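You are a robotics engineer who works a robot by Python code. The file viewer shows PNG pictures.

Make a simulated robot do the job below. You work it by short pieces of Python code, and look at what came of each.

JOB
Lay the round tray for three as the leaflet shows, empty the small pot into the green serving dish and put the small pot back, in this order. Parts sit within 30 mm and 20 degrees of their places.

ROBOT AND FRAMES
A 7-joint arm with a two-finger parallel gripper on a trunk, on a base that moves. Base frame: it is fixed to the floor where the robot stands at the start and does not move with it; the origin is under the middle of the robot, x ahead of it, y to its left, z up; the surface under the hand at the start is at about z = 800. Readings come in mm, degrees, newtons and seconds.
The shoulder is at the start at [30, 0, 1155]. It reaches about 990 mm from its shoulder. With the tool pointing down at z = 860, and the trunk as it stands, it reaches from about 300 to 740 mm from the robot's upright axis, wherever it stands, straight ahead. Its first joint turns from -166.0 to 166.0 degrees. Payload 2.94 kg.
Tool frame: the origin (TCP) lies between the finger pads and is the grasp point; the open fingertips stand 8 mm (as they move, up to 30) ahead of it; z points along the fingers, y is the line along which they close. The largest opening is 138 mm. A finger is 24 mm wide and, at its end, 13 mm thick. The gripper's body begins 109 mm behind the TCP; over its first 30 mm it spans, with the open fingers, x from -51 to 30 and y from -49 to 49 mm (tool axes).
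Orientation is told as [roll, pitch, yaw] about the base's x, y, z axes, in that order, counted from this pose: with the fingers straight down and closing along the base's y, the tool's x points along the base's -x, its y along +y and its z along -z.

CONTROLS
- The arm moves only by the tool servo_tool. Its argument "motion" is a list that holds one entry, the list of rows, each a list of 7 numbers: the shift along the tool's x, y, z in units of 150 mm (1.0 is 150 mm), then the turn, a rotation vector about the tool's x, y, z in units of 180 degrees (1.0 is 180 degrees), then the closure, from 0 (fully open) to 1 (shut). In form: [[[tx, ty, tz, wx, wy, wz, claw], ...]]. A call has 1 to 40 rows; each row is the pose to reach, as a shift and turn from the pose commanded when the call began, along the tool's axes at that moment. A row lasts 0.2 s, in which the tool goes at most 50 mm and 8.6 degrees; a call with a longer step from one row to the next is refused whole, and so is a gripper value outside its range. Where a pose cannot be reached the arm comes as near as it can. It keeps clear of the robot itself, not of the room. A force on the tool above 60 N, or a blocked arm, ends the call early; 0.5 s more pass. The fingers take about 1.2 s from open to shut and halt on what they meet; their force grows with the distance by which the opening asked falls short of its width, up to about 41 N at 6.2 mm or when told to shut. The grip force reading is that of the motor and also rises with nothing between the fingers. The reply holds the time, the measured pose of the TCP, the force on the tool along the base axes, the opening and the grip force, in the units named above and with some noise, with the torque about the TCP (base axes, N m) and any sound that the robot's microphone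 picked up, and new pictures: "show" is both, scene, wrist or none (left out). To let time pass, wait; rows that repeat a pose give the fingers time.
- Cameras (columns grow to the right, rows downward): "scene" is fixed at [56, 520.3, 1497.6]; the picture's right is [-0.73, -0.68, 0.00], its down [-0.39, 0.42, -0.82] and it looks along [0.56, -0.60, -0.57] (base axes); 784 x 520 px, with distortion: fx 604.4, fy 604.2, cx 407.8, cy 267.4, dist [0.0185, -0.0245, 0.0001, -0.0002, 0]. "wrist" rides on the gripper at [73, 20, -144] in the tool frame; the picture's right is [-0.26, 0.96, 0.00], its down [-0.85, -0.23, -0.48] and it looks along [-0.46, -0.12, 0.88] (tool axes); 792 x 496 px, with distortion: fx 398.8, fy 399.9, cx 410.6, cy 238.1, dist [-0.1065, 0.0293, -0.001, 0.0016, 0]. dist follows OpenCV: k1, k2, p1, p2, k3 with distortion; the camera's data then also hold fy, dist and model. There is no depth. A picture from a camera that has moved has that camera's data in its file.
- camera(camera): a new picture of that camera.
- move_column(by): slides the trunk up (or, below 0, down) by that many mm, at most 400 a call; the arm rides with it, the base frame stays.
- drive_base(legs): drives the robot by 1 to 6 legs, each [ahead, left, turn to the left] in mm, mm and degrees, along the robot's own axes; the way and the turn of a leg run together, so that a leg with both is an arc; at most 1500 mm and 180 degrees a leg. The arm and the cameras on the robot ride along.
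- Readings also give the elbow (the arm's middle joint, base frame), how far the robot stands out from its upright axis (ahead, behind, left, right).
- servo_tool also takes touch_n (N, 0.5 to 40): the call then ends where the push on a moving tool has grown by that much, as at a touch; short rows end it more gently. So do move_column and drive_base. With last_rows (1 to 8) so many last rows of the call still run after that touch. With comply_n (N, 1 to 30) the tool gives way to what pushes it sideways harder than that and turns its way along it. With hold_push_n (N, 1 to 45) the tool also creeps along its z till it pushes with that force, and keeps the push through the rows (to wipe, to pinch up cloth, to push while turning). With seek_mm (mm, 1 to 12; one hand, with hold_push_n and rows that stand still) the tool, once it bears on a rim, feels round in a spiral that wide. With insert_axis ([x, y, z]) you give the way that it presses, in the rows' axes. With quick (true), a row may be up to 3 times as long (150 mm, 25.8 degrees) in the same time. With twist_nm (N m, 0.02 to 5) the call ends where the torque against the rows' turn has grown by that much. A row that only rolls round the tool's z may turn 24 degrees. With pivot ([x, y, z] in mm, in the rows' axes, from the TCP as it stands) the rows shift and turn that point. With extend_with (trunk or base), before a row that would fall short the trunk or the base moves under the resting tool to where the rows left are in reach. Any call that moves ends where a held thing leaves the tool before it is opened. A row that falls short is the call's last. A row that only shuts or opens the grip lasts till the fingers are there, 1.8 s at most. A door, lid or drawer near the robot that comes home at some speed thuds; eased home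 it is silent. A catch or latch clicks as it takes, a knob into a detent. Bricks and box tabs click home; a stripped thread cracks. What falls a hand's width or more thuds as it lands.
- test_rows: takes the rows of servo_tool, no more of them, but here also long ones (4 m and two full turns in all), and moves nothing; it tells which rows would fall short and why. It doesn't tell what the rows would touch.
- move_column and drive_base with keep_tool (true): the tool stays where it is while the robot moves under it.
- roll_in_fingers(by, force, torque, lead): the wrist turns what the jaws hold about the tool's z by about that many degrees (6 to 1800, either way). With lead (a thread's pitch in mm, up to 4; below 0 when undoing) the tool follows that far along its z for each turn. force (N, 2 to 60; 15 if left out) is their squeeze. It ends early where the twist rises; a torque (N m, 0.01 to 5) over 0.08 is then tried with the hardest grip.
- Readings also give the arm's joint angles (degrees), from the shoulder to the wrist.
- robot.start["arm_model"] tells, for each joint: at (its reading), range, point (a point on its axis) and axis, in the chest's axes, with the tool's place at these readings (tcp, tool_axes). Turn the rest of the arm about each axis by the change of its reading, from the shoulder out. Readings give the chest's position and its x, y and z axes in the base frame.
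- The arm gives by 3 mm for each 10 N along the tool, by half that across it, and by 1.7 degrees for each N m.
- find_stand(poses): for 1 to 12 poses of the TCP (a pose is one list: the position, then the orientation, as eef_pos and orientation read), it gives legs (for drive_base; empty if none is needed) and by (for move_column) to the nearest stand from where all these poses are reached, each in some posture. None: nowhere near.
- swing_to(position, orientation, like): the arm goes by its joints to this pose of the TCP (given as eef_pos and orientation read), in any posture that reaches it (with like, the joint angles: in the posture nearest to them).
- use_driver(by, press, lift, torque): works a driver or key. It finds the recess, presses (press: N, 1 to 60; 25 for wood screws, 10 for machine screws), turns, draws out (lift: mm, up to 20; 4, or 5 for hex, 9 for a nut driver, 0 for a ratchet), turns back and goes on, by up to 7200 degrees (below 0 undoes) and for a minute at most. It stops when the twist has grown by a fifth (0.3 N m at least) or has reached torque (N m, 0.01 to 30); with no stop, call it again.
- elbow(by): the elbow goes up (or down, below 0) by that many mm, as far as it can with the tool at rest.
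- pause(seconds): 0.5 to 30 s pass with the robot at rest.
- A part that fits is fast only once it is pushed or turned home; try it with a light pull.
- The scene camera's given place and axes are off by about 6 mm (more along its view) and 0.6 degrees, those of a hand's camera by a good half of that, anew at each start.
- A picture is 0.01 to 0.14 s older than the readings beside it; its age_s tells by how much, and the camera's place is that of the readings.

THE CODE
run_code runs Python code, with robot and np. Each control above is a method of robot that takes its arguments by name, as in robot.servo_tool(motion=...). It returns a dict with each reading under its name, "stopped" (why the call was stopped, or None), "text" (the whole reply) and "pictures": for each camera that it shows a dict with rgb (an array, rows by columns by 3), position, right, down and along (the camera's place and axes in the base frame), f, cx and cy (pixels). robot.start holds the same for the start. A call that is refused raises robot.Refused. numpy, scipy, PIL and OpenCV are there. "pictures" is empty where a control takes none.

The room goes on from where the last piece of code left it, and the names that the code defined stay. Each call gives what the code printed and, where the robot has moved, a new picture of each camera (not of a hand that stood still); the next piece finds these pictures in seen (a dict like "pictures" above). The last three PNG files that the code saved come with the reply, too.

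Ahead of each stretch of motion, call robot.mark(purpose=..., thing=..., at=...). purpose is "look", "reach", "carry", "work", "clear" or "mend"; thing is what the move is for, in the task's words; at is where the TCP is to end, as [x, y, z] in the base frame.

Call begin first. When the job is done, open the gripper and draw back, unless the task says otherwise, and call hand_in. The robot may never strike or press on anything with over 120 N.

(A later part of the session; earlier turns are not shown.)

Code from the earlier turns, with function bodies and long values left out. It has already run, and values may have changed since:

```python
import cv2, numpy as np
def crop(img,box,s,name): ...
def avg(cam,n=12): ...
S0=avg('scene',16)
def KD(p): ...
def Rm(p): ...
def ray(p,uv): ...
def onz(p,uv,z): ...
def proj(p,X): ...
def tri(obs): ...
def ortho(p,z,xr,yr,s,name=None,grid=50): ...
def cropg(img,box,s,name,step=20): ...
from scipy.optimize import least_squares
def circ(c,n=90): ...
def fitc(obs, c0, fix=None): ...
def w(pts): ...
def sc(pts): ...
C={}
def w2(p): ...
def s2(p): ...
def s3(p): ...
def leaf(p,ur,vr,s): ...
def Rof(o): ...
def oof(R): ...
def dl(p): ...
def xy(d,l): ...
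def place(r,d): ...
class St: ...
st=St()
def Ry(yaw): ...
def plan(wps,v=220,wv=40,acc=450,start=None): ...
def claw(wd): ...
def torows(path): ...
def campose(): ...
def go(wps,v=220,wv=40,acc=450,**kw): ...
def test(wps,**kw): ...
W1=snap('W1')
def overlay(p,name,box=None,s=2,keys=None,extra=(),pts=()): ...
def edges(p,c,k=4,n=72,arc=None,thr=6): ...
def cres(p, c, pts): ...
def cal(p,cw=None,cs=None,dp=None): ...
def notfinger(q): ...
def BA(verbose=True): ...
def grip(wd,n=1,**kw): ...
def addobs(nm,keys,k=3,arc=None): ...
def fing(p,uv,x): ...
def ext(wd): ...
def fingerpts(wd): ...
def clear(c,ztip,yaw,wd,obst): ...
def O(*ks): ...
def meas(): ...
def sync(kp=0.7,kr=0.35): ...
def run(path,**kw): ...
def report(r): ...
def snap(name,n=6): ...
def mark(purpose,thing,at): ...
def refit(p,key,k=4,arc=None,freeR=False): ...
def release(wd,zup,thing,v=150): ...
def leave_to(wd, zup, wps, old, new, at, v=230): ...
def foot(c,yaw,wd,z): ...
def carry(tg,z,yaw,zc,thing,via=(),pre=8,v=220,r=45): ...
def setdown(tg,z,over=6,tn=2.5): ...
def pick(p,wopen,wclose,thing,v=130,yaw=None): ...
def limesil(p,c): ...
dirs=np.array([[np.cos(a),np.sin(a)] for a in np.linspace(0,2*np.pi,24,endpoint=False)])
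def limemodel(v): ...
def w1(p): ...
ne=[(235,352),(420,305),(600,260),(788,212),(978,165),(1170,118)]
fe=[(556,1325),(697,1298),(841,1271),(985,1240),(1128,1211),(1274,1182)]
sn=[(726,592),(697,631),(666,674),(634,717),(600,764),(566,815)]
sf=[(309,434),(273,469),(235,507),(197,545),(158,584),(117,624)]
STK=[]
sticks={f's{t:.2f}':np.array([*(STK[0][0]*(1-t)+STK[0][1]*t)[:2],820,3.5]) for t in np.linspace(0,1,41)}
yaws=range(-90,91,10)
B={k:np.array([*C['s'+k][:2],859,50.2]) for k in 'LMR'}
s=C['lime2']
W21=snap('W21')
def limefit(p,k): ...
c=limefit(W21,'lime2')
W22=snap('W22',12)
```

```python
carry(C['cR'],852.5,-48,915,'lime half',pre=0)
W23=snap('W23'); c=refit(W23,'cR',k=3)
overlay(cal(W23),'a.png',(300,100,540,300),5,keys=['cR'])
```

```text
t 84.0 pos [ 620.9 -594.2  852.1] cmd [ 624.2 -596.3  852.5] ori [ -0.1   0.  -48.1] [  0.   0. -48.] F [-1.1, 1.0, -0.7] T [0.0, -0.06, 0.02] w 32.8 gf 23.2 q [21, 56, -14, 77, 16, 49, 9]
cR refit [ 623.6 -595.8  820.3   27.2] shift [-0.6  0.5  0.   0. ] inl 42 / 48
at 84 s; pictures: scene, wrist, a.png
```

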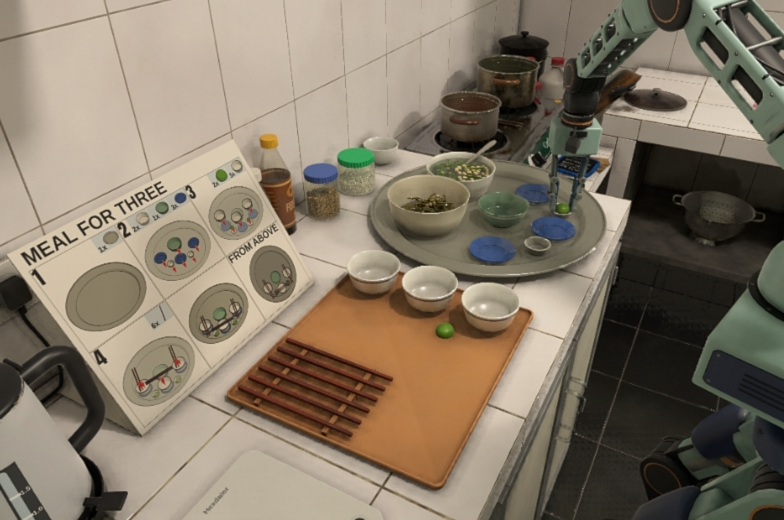

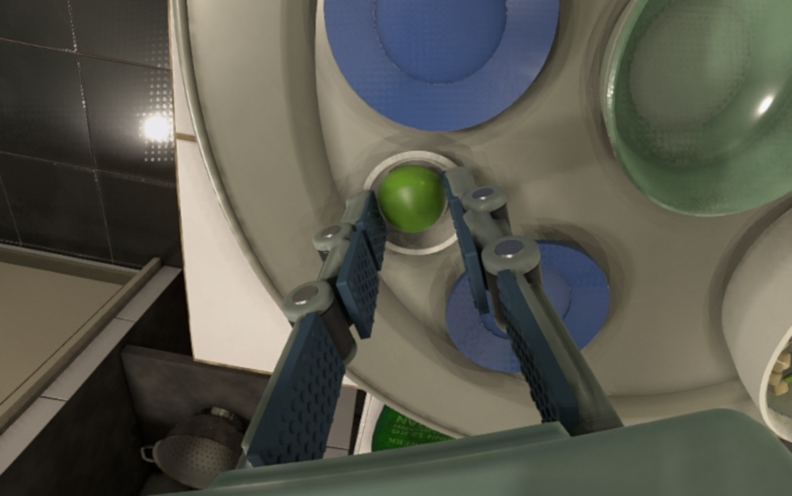

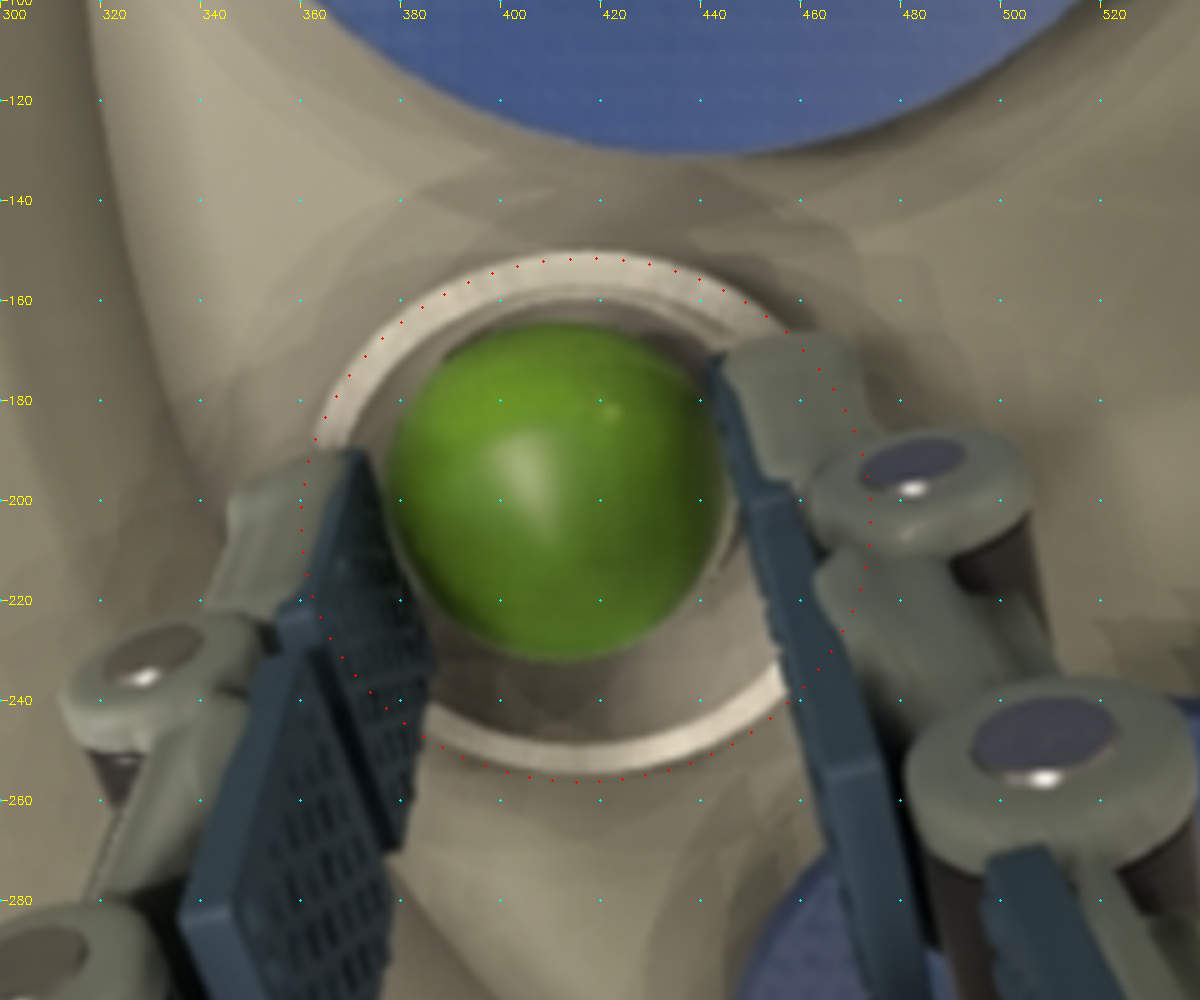

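```python
C['cR'][:2]=c[:2]
mark('carry','lime half',[c[0],c[1],851.2])
run([(np.array([c[0],c[1],851.2]),st.R,st.w)]*2)
s=C['bowlA']
mark('clear','lime half',st.p); grip(41)
W24=snap('W24')
mark('reach','rice bowl',[s[0],s[1],862.5])
go([dict(p=[st.p[0],st.p[1],925],r=45,v=170,w=48),dict(p=[s[0]+3,s[1]-10,935],yaw=5,w=116,r=30),dict(p=[s[0],s[1],915])],v=230)
W25=snap('W25'); c=refit(W25,'bowlA')
overlay(cal(W25),'a.png',keys=['bowlA','bowlB','bowlC'])
cropg(W24['rgb'],(300,100,540,300),4,'b.png',0)
```

```text
t 84.6 pos [ 623.5 -595.3  851.6] cmd [ 623.6 -595.8  851.2] ori [  0.   -0.  -48.1] [ -0.   0. -48.] F [0.1, 0.8, 0.9] T [0.0, -0.03, 0.01] w 32.8 gf 23.4 q [21, 56, -14, 76, 16, 50, 9]
t 85.1 pos [ 623.6 -595.4  851.7] cmd [ 623.5 -595.5  851.5] ori [  0.    0.  -48.1] [ -0.  -0. -48.] F [0.2, -0.4, 2.3] T [0.01, -0.02, 0.0] w 40.9 gf 0.5 q [21, 56, -14, 76, 16, 50, 9]
    ['mean force: [-0.33, 0.24, 2.41]']
t 88.4 pos [ 512.7 -176.2  915.3] cmd [ 512.1 -176.9  915. ] ori [0.3 0.  4.9] [0. 0. 5.] F [-0.5, 0.1, 0.1] T [0.02, 0.01, -0.03] w 115.9 gf 0.1 q [-18, 29, -2, 117, 2, 35, 9]
bowlA refit [ 512.7 -176.5  855.5   50.2] shift [0.6 0.4 0.  0. ] inl 60 / 72
at 88 s; pictures: scene, wrist, a.png, b.png
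```

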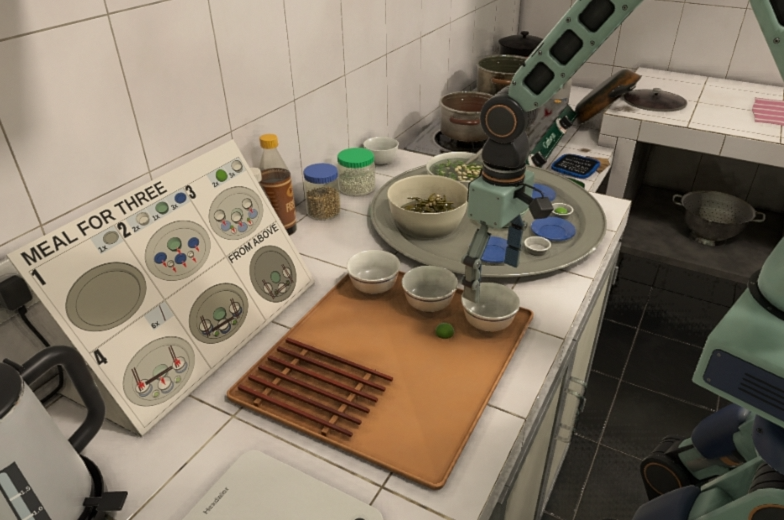

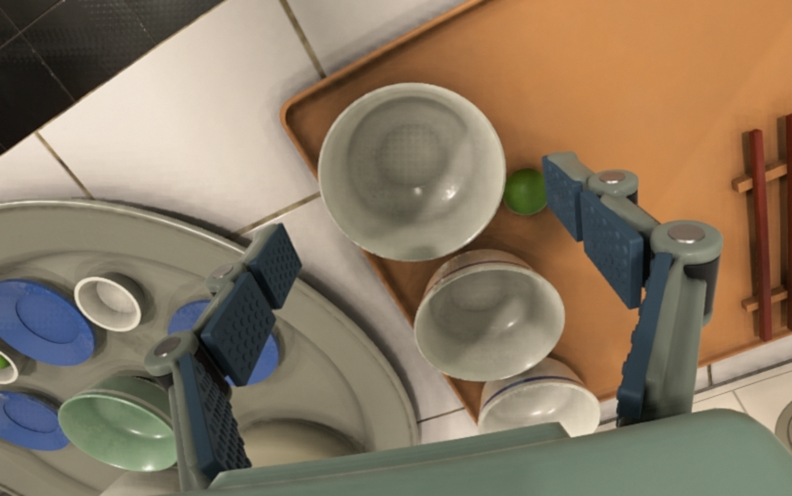

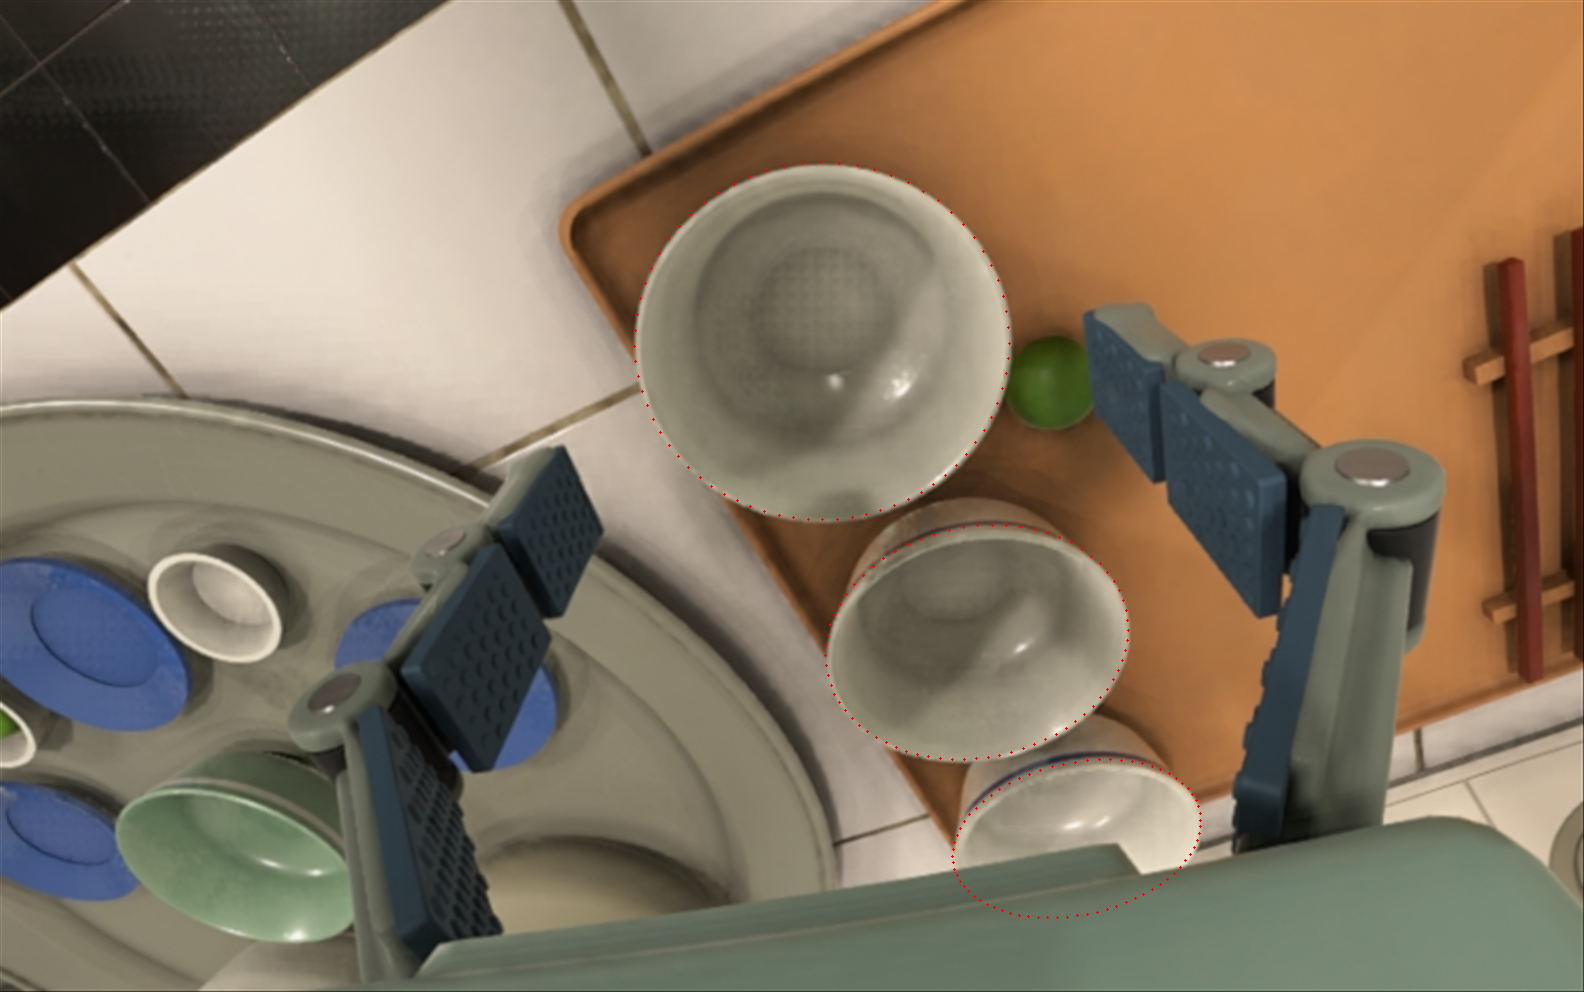

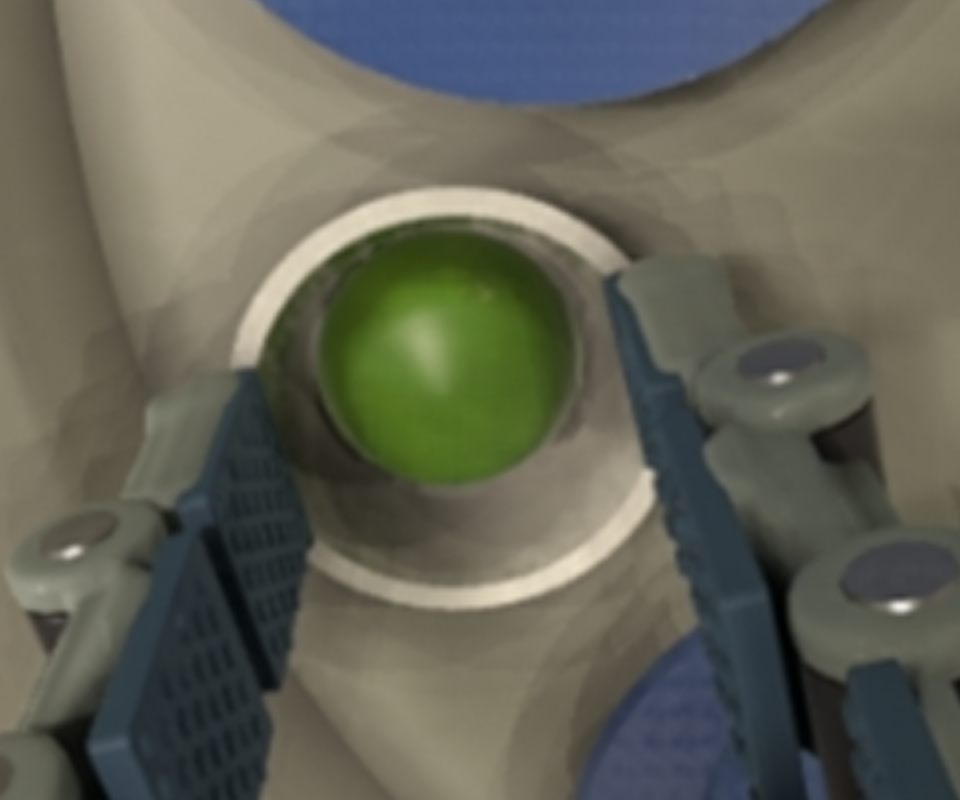

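```python
r=pick([c[0],c[1],862],113,96,'rice bowl')
W26=snap('W26'); zg=meas()[0][2]
assert 97<r['width']<103 and r['gripper_force']>6
carry(C['sR'],zg+2,20,940,'rice bowl',pre=10)
W27=snap('W27')
overlay(cal(W27),'a.png',keys=['green','sM','sR','cR','soup'])
```

```text
t 90.8 pos [ 513.2 -177.8  861.7] cmd [ 512.7 -176.5  862. ] ori [0.4 0.1 4.8] [0.1 0.  5. ] F [0.1, 0.3, 0.0] T [-0.01, 0.03, -0.03] w 96.9 gf 7.8 q [-18, 36, -2, 117, 3, 27, 9]
    ['mean force: [0.05, -0.05, 0.14]']
Traceback (most recent call last):
  File "code36", line 3, in <module>
    assert 97<r['width']<103 and r['gripper_force']>6
           ^^^^^^^^^^^^^^^^^^^^^^^^^^^^^^^^^^^^^^^^^^
AssertionError
at 91 s; pictures: scene, wrist
```

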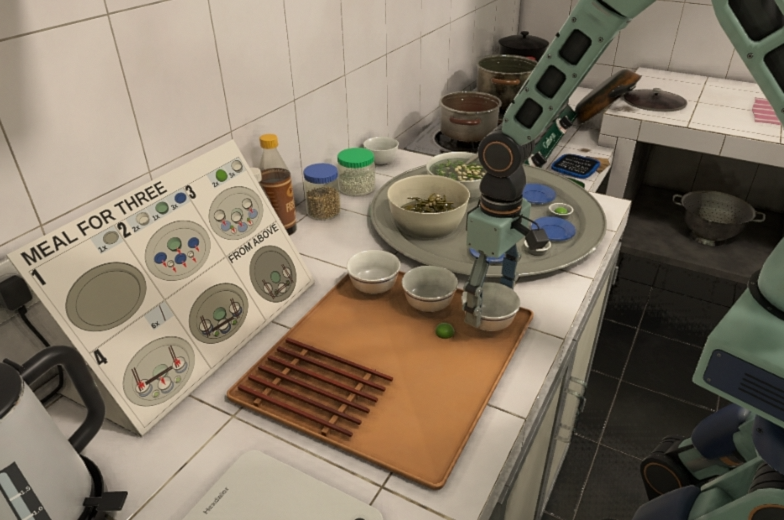

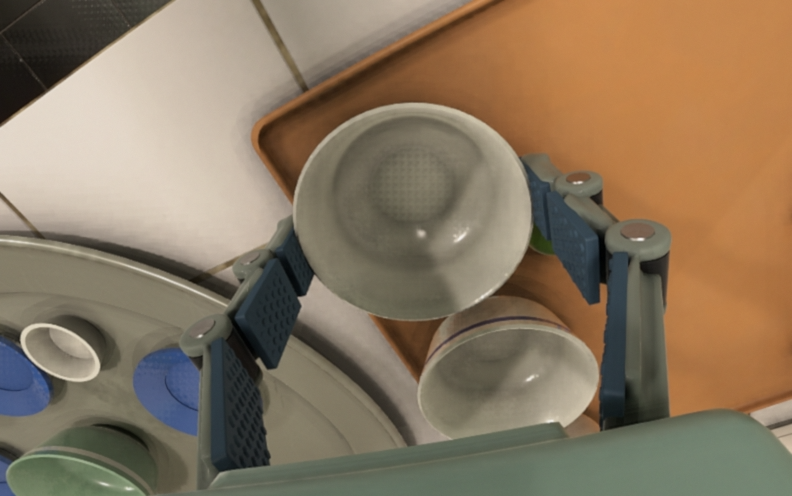

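```python
r=grip(92.7)
assert 94<r['width']<103 and r['gripper_force']>12
carry(C['sR'],zg+2,20,940,'rice bowl',pre=10)
W27=snap('W27')
overlay(cal(W27),'a.png',keys=['green','sM','sR','cR','soup'])
```

```text
t 91.4 pos [ 513.2 -177.8  861.8] cmd [ 513.1 -177.4  861.8] ori [0.4 0.1 4.8] [0.2 0.  4.9] F [0.3, 0.7, 0.1] T [0.02, -0.03, 0.02] w 96.9 gf 22.7 q [-18, 36, -2, 117, 3, 28, 9]
    ['mean force: [0.09, 0.17, 0.01]']
t 95.2 pos [ 713.2 -627.   873.6] cmd [ 712.9 -627.4  873.7] ori [ 0.1 -0.2 19.8] [ 0.  0. 20.] F [1.1, 0.4, -2.5] T [-0.03, 0.0, -0.01] w 96.9 gf 22.5 q [28, 72, 0, 38, 1, 70, -48]
at 95 s; pictures: scene, wrist, a.png
```

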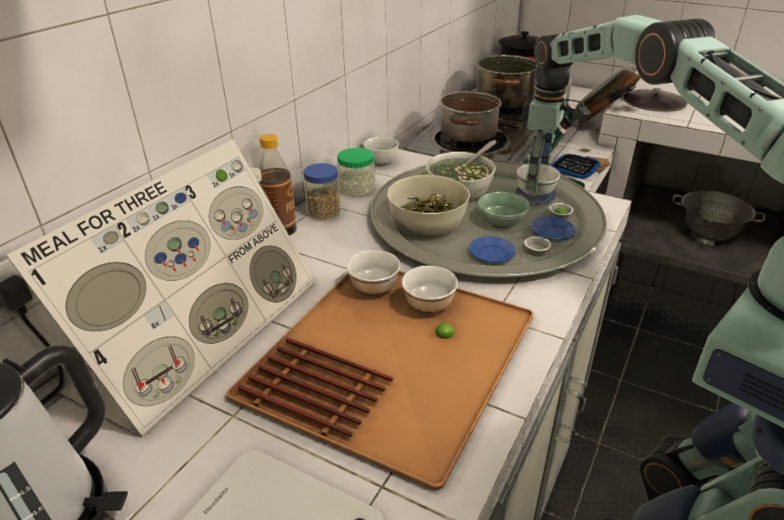

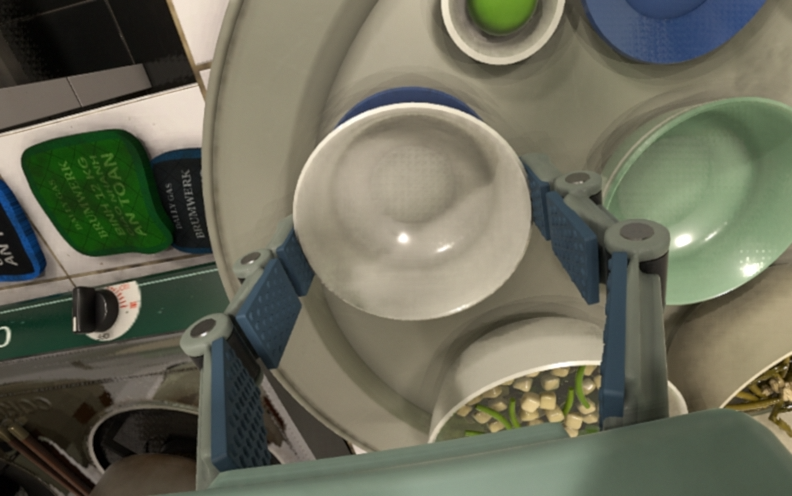

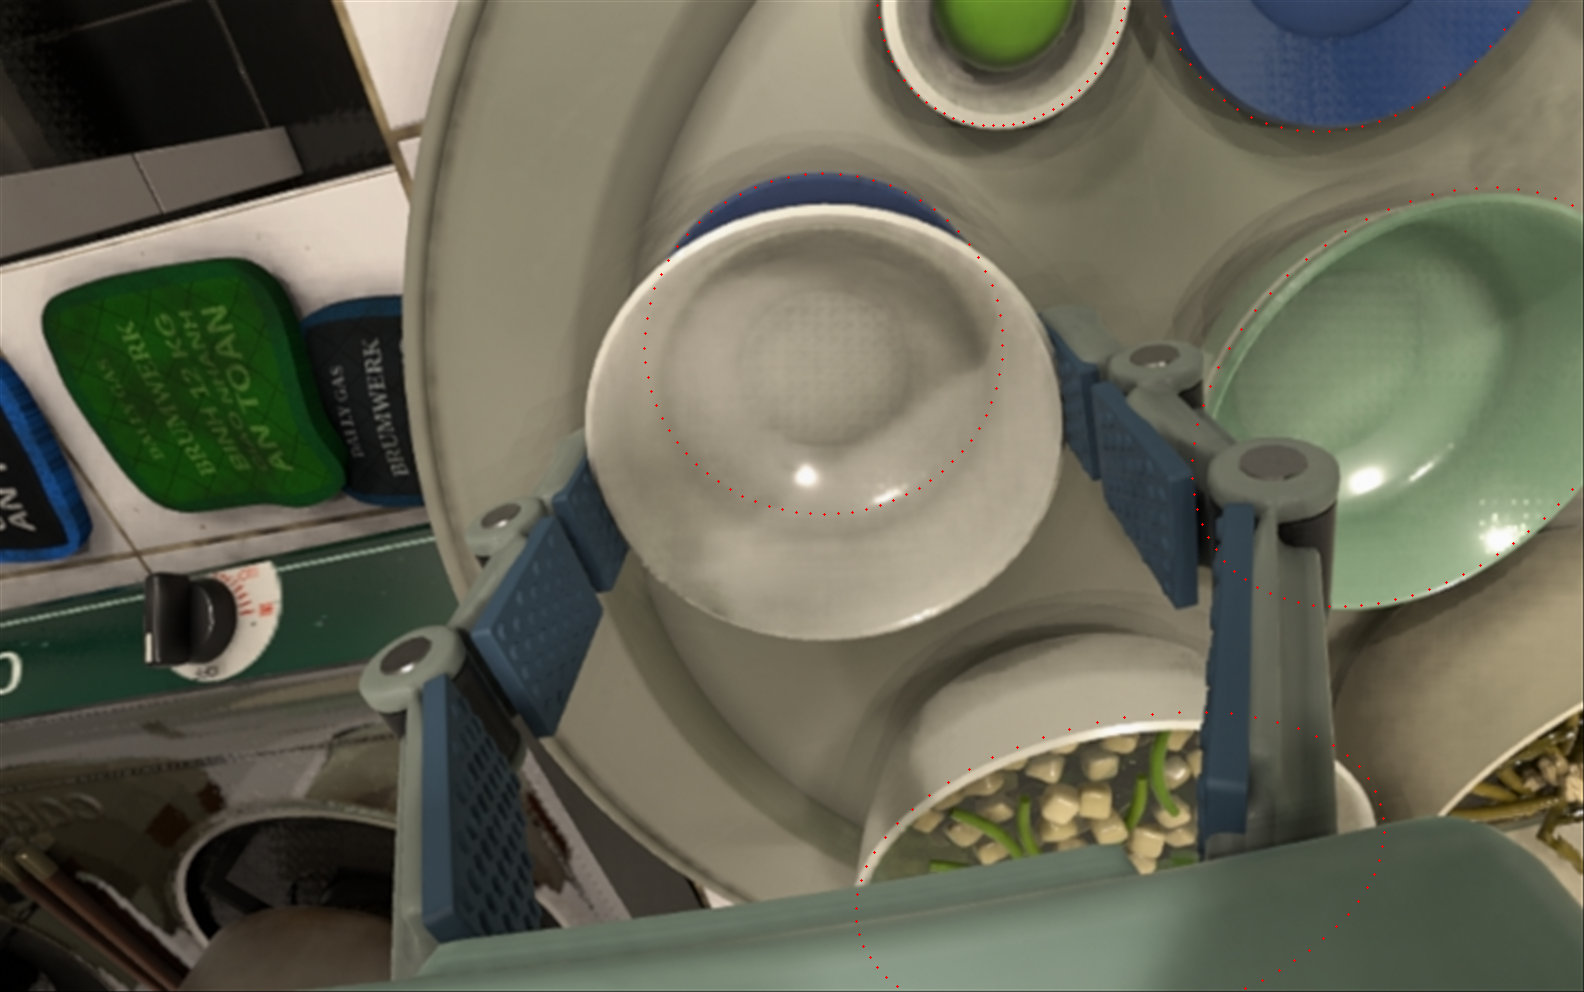

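```python
setdown(C['sR'],zg+2,tn=3)
print('rise on saucer',st.p[2]-zg)
C['bR']=np.array([st.p[0],st.p[1],855.5+st.p[2]-zg,50.2])
s=C['lime1']
leave_to(112,925,[dict(p=[s[0],s[1]-10,928],yaw=-25,w=45,r=45),dict(p=[s[0],s[1],895])],'rice bowl','lime half',[s[0],s[1],836.5])
W28=snap('W28'); c=limefit(W28,'lime1')
overlay(cal(W28),'a.png',keys=['bowlB','bowlC','bR','cL','sL'],extra=[[c[0],c[1],805,c[2]]],pts=foot(c,-25,44,807))
```

```text
t 96.6 pos [ 713.  -626.8  864.2] cmd [ 713.  -626.8  864.2] ori [ 0.1 -0.2 19.8] [ 0.  -0.1 19.9] F [-0.2, 0.1, 0.3] T [0.01, 0.07, 0.01] w 96.9 gf 22.9 q [28, 73, 0, 38, 1, 69, -48]
    ["stopped in row 4: the force on the tool changed by as much as was asked; the commanded pose now lies on the row's line, as far along as the tool got"]
rise on saucer 2.510737099349967
t 97.2 pos [ 713.4 -627.8  863.9] cmd [ 713.  -626.8  864.2] ori [ 0.1 -0.2 19.7] [ 0.  -0.1 19.9] F [0.6, -0.2, 0.1] T [-0.02, 0.0, 0.01] w 111.6 gf 0.0 q [28, 74, 0, 37, 1, 70, -48]
    ['mean force: [0.19, 0.13, 0.27]']
t 101.0 pos [ 547.7 -104.9  893.4] cmd [ 551.6 -105.2  895. ] ori [ -0.4   0.1 -24.8] [  0.   0. -25.] F [0.2, 0.0, 0.7] T [0.01, -0.02, 0.0] w 45.1 gf 0.0 q [-30, 38, -8, 104, 8, 39, 42]
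lime1 [ 551.5 -105.4   16. ] 0.41
at 101 s; pictures: scene, wrist, a.png
```

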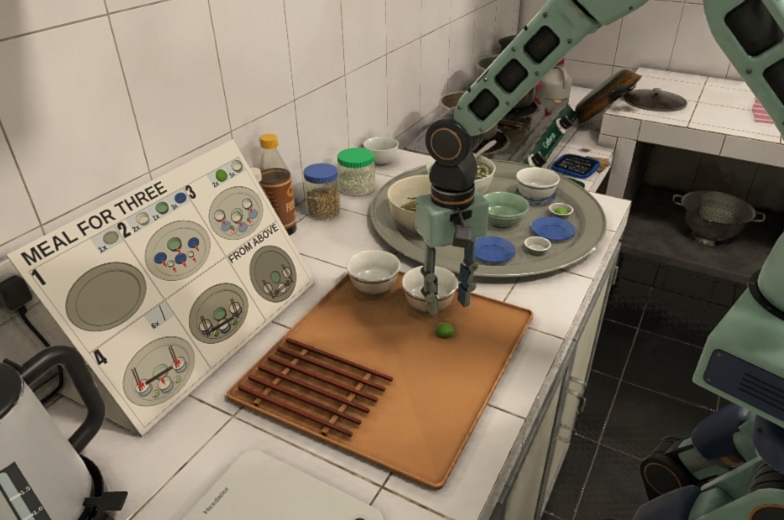

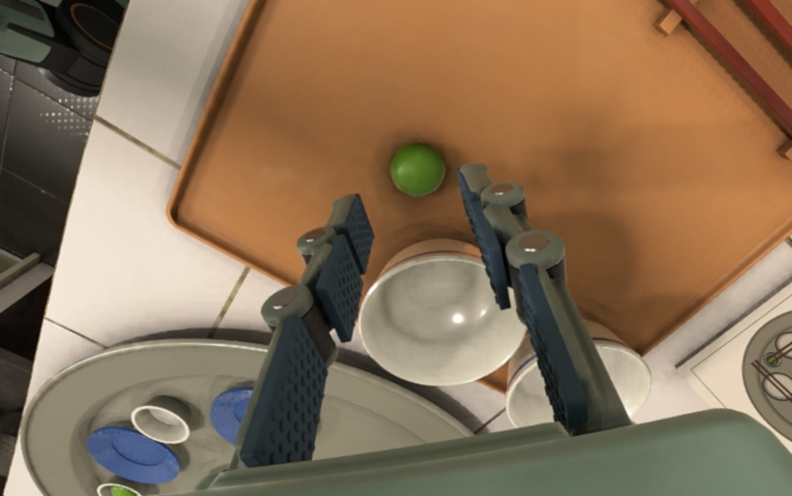

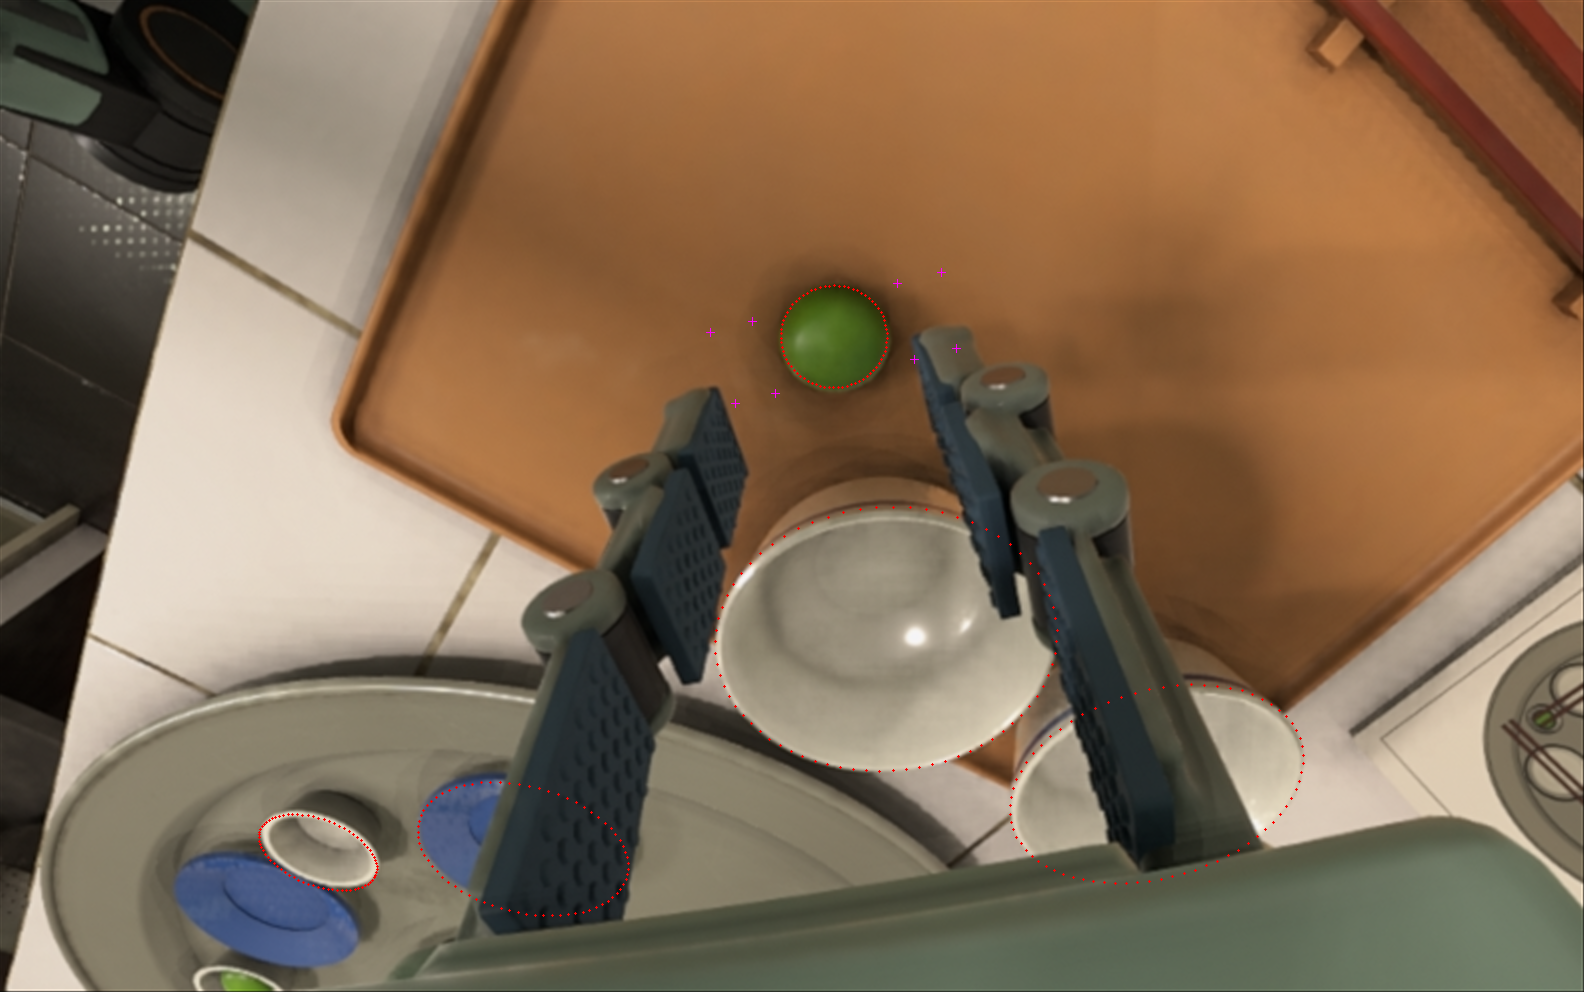

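```python
r=pick([c[0],c[1],837],43,28.8,'lime half',v=110)
W29=snap('W29'); zg=meas()[0][2]
assert 30<r['width']<36 and r['gripper_force']>6
carry(C['cL'],853,-15,910,'lime half',pre=3)
W30=snap('W30'); c=refit(W30,'cL',k=4)
overlay(cal(W30),'a.png',(300,100,540,300),5,keys=['cL'],extra=[c])
```

```text
t 103.2 pos [ 552.7 -106.1  837.1] cmd [ 551.5 -105.4  837. ] ori [ -0.1   0.2 -24.8] [ -0.1   0.1 -24.9] F [0.3, 0.1, -0.1] T [0.0, 0.01, -0.03] w 32.8 gf 17.8 q [-28, 45, -7, 103, 9, 32, 40]
    ['mean force: [-0.02, 0.16, -0.16]']
t 106.3 pos [ 580.7 -435.4  855.6] cmd [ 581.3 -435.4  856. ] ori [ -0.1  -0.4 -14.9] [  0.   0. -15.] F [0.3, -0.5, -0.3] T [-0.01, -0.03, -0.02] w 32.8 gf 17.8 q [12, 43, -6, 102, 6, 34, -6]
cL refit [ 581.3 -436.1  820.3   27.2] shift [ 0.  -0.7  0.   0. ] inl 47 / 49
at 106 s; pictures: scene, wrist, a.png
```

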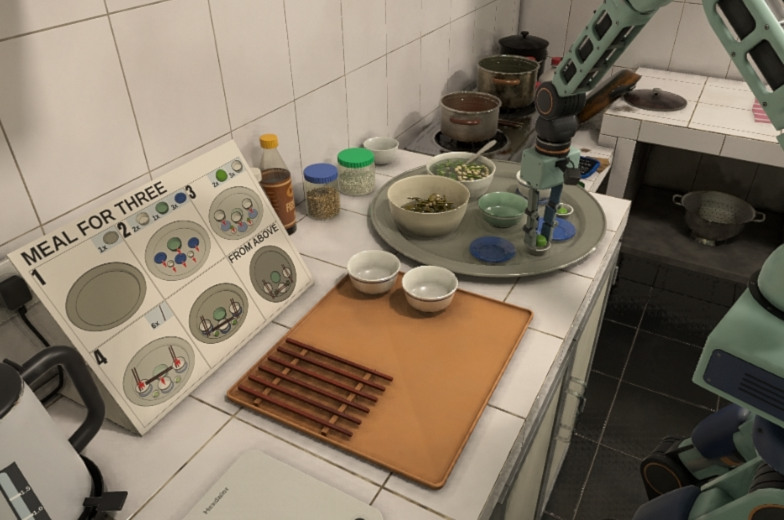

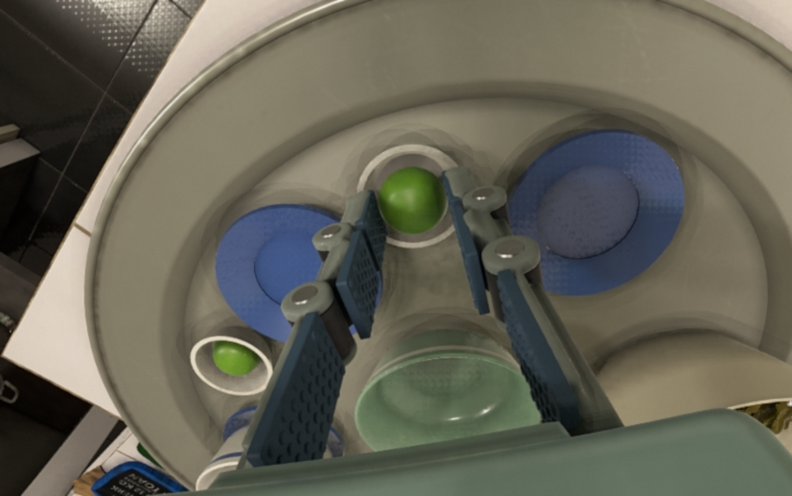

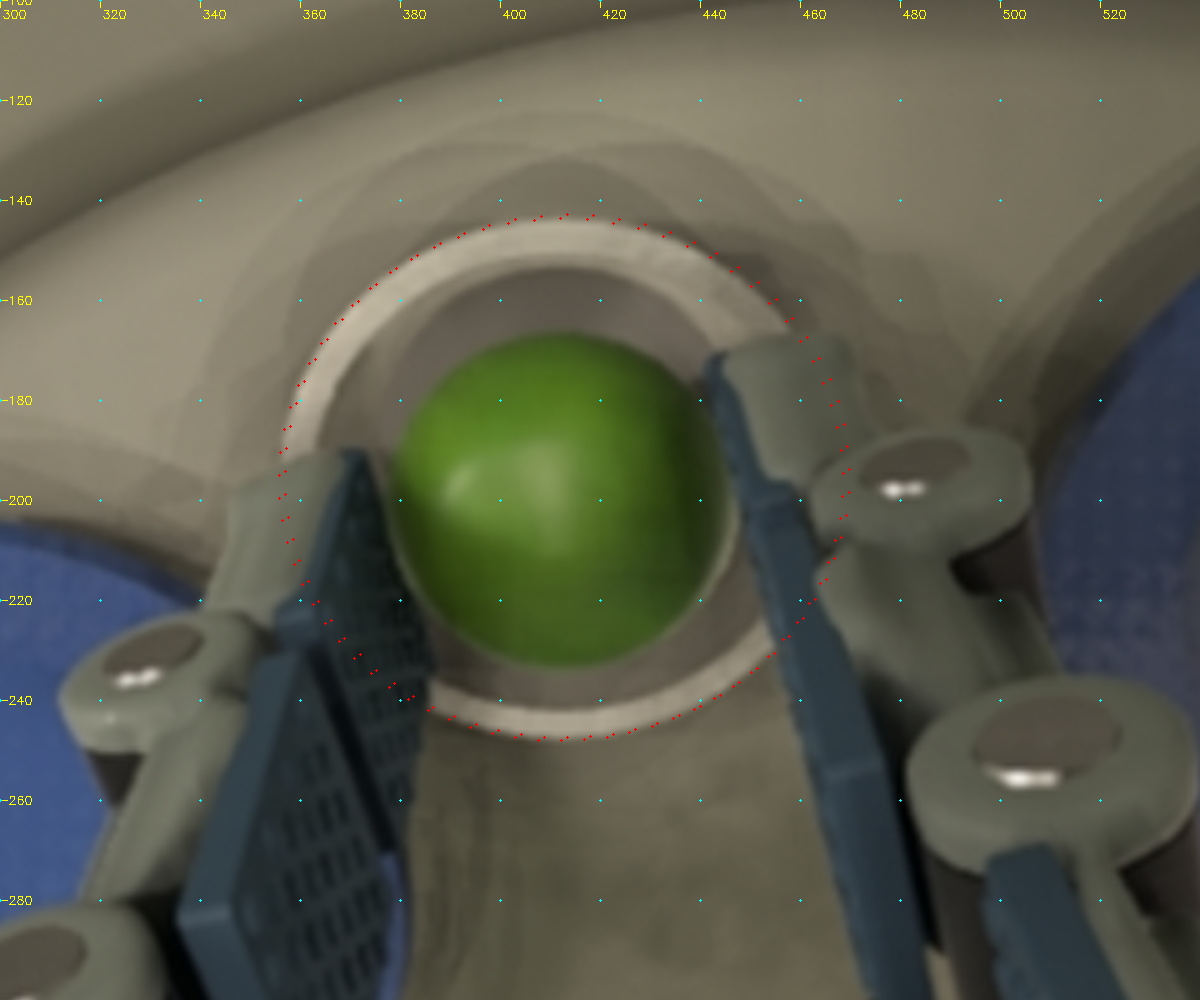

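```python
C['cL'][:2]=c[:2]
print(refit(W30,'sM'),refit(W30,'sL'),refit(W30,'green'))
mark('carry','lime half',[c[0],c[1],853.2])
pz=np.array([c[0],c[1],853.2])
run([(pz,st.R,st.w)]*2+[(pz,st.R,41.)])
s=C['bowlB']
mark('reach','rice bowl',[s[0],s[1],862])
go([dict(p=[st.p[0],st.p[1],925],r=45,v=170,w=55),dict(p=[s[0],s[1]-10,932],yaw=5,w=116,r=30),dict(p=[s[0],s[1],912])],v=200)
W31=snap('W31'); c=refit(W31,'bowlB')
assert np.linalg.norm(c[:2]-s[:2])<4
r=pick([c[0],c[1],862],113,93,'rice bowl')
W32=snap('W32'); zg=meas()[0][2]
assert 95<r['width']<103 and r['gripper_force']>10
carry(C['sM'],zg+2.5,12,940,'rice bowl',pre=10)
W33=snap('W33')
overlay(cal(W33),'a.png',keys=['green','sM','sL','bR','cR','cL'])
```

```text
sM refit [ 595.2 -518.4  815.    47.7] shift [-1.1 -0.4  0.   0. ] inl 33 / 50
sL refit [ 642.3 -361.5  815.    47.7] shift [-0.2  0.8  0.   0. ] inl 47 / 60
green refit [ 702.9 -482.2  846.6   56.1] shift [-1.9  0.1  0.   0. ] inl 30 / 40
[ 595.20585222 -518.38246825  815.           47.7       ] [ 642.3360315  -361.46240381  815.           47.7       ] [ 702.91875481 -482.24371081  846.6          56.1       ]
t 107.1 pos [ 582.  -435.5  851.8] cmd [ 581.3 -436.1  853.2] ori [ -0.1  -0.3 -15. ] [ -0.   -0.1 -15. ] F [0.2, 0.5, 0.7] T [-0.05, 0.0, -0.02] w 41.1 gf 0.1 q [12, 44, -5, 102, 6, 34, -6]
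    ['mean force: [0.07, 0.07, 0.2]']
t 109.8 pos [ 621.  -144.9  913.8] cmd [ 622.2 -144.6  912. ] ori [0.2 0.1 5.1] [0. 0. 5.] F [0.0, -0.7, -0.7] T [0.0, 0.0, 0.03] w 115.6 gf 0.0 q [-17, 42, 0, 92, 0, 46, 11]
bowlB refit [ 623.8 -145.3  855.4   50.2] shift [ 1.5 -0.7  0.   0. ] inl 65 / 66
t 111.8 pos [ 622.4 -145.4  862.6] cmd [ 623.8 -145.3  862. ] ori [0.3 0.1 5.1] [0.1 0.  5. ] F [0.1, 0.1, 1.2] T [-0.01, -0.01, -0.05] w 97.3 gf 22.9 q [-16, 47, 0, 92, 0, 41, 11]
    ['mean force: [0.1, 0.08, 0.21]']
t 115.0 pos [ 599.6 -518.2  875.1] cmd [ 596.3 -518.   875.1] ori [-0.3  0.2 12. ] [ 0.  0. 12.] F [-0.7, -0.8, -1.5] T [0.01, 0.02, 0.02] w 97.3 gf 23.3 q [22, 46, -2, 92, 1, 42, -37]
at 115 s; pictures: scene, wrist, a.png
```

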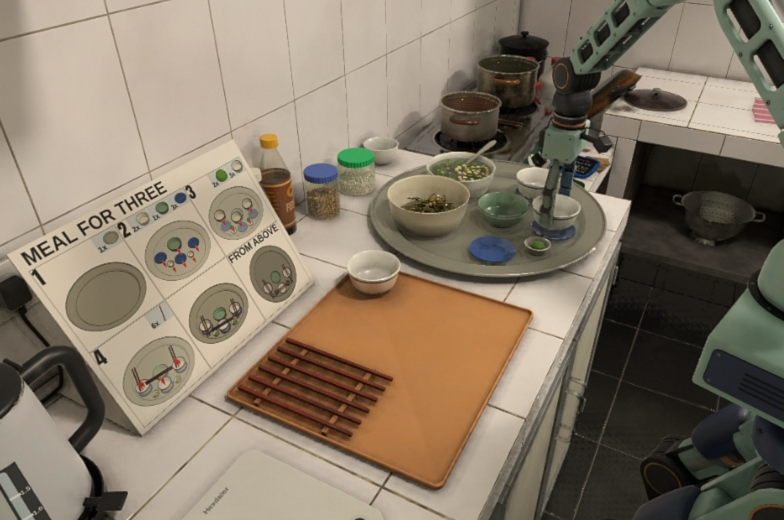

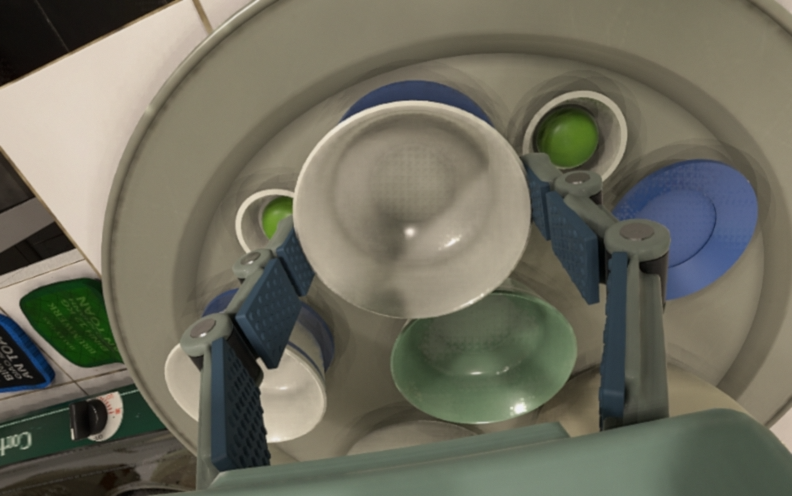

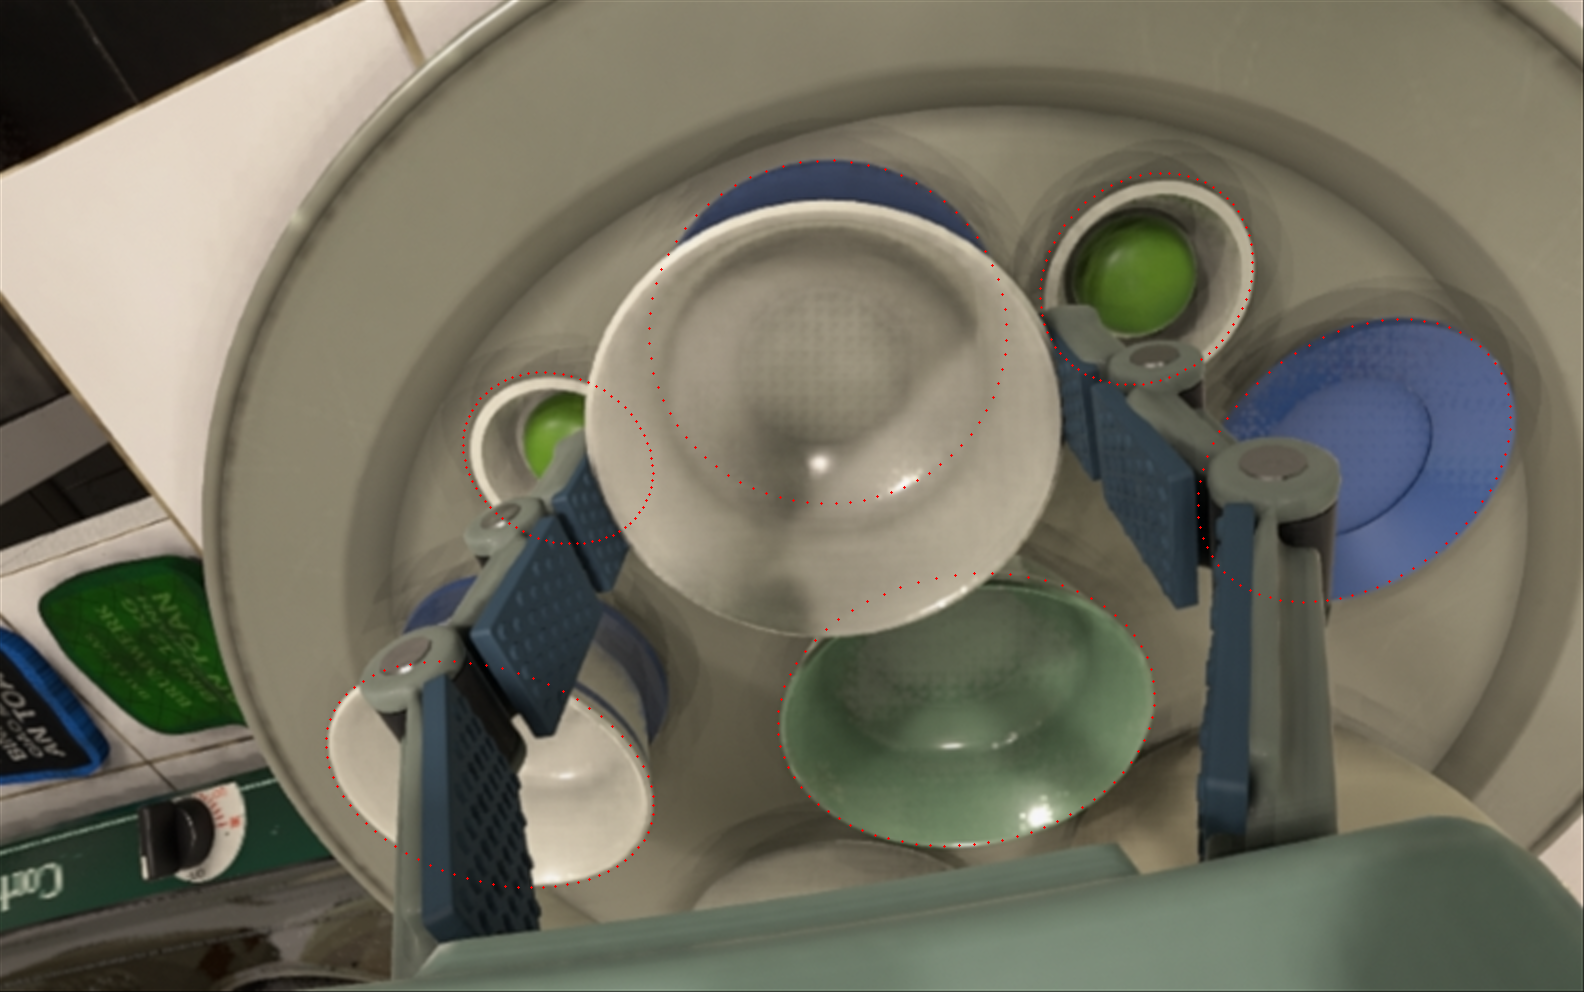

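```python
setdown([596.6,-518],zg+2.5,tn=3)
print('rise on saucer',st.p[2]-zg)
C['bM']=np.array([st.p[0]-1,st.p[1],858,50.2])
s=C['bowlC']
leave_to(113,925,[dict(p=[s[0],s[1]-10,930],yaw=-10,w=116,r=30),dict(p=[s[0],s[1],912])],'rice bowl','rice bowl',[s[0],s[1],862])
W34=snap('W34'); c=refit(W34,'bowlC')
assert np.linalg.norm(c[:2]-s[:2])<4
r=pick([c[0],c[1],862],113,93,'rice bowl')
W35=snap('W35'); zg=meas()[0][2]
assert 95<r['width']<103 and r['gripper_force']>10
carry(C['sL'],zg+2.5,-25,920,'rice bowl',pre=10,via=[dict(p=[660,-260,920],yaw=-20,r=60)],r=35)
W36=snap('W36')
overlay(cal(W36),'a.png',keys=['green','sM','sL','bR','bM','cR','cL'])
```

```text
t 116.5 pos [ 597.9 -517.5  865.2] cmd [ 597.9 -517.5  865.2] ori [-0.3  0.1 12. ] [-0.2  0.1 12. ] F [-0.4, 0.2, 0.5] T [0.02, 0.0, 0.01] w 97.3 gf 22.9 q [22, 47, -2, 92, 1, 41, -37]
    ["stopped in row 5: the force on the tool changed by as much as was asked; the commanded pose now lies on the row's line, as far along as the tool got"]
rise on saucer 2.604787856458188
t 117.3 pos [ 597.8 -517.9  864.5] cmd [ 597.9 -517.5  865.2] ori [-0.3  0.2 12. ] [-0.2  0.1 12. ] F [-0.4, -0.7, 0.4] T [0.04, 0.01, 0.0] w 112.6 gf 0.1 q [22, 47, -2, 92, 1, 41, -37]
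    ['mean force: [0.04, -0.13, 0.04]']
t 120.4 pos [ 728.4 -113.7  914.4] cmd [ 732.3 -112.7  912. ] ori [  0.1  -0.  -10.1] [  0.   0. -10.] F [0.6, -0.6, -0.4] T [0.01, -0.03, -0.01] w 115.6 gf 0.1 q [-19, 59, -5, 58, 5, 63, 24]
bowlC refit [ 733.3 -112.9  855.3   50.2] shift [ 1.  -0.3  0.   0. ] inl 55 / 72
t 122.7 pos [ 733.2 -113.4  862. ] cmd [ 733.3 -112.9  862. ] ori [  0.2  -0.  -10. ] [  0.  -0. -10.] F [0.8, 0.6, 0.3] T [-0.03, 0.01, 0.0] w 98.8 gf 31.9 q [-19, 64, -5, 56, 5, 60, 24]
    ['mean force: [-0.18, -0.04, -0.14]']
t 125.4 pos [ 644.  -360.4  874.5] cmd [ 642.5 -362.3  874.5] ori [  0.2   0.  -24.9] [  0.   0. -25.] F [1.3, 0.9, -1.3] T [0.0, 0.04, 0.03] w 98.8 gf 31.4 q [1, 46, -8, 91, 9, 43, 12]
at 125 s; pictures: scene, wrist, a.png
```

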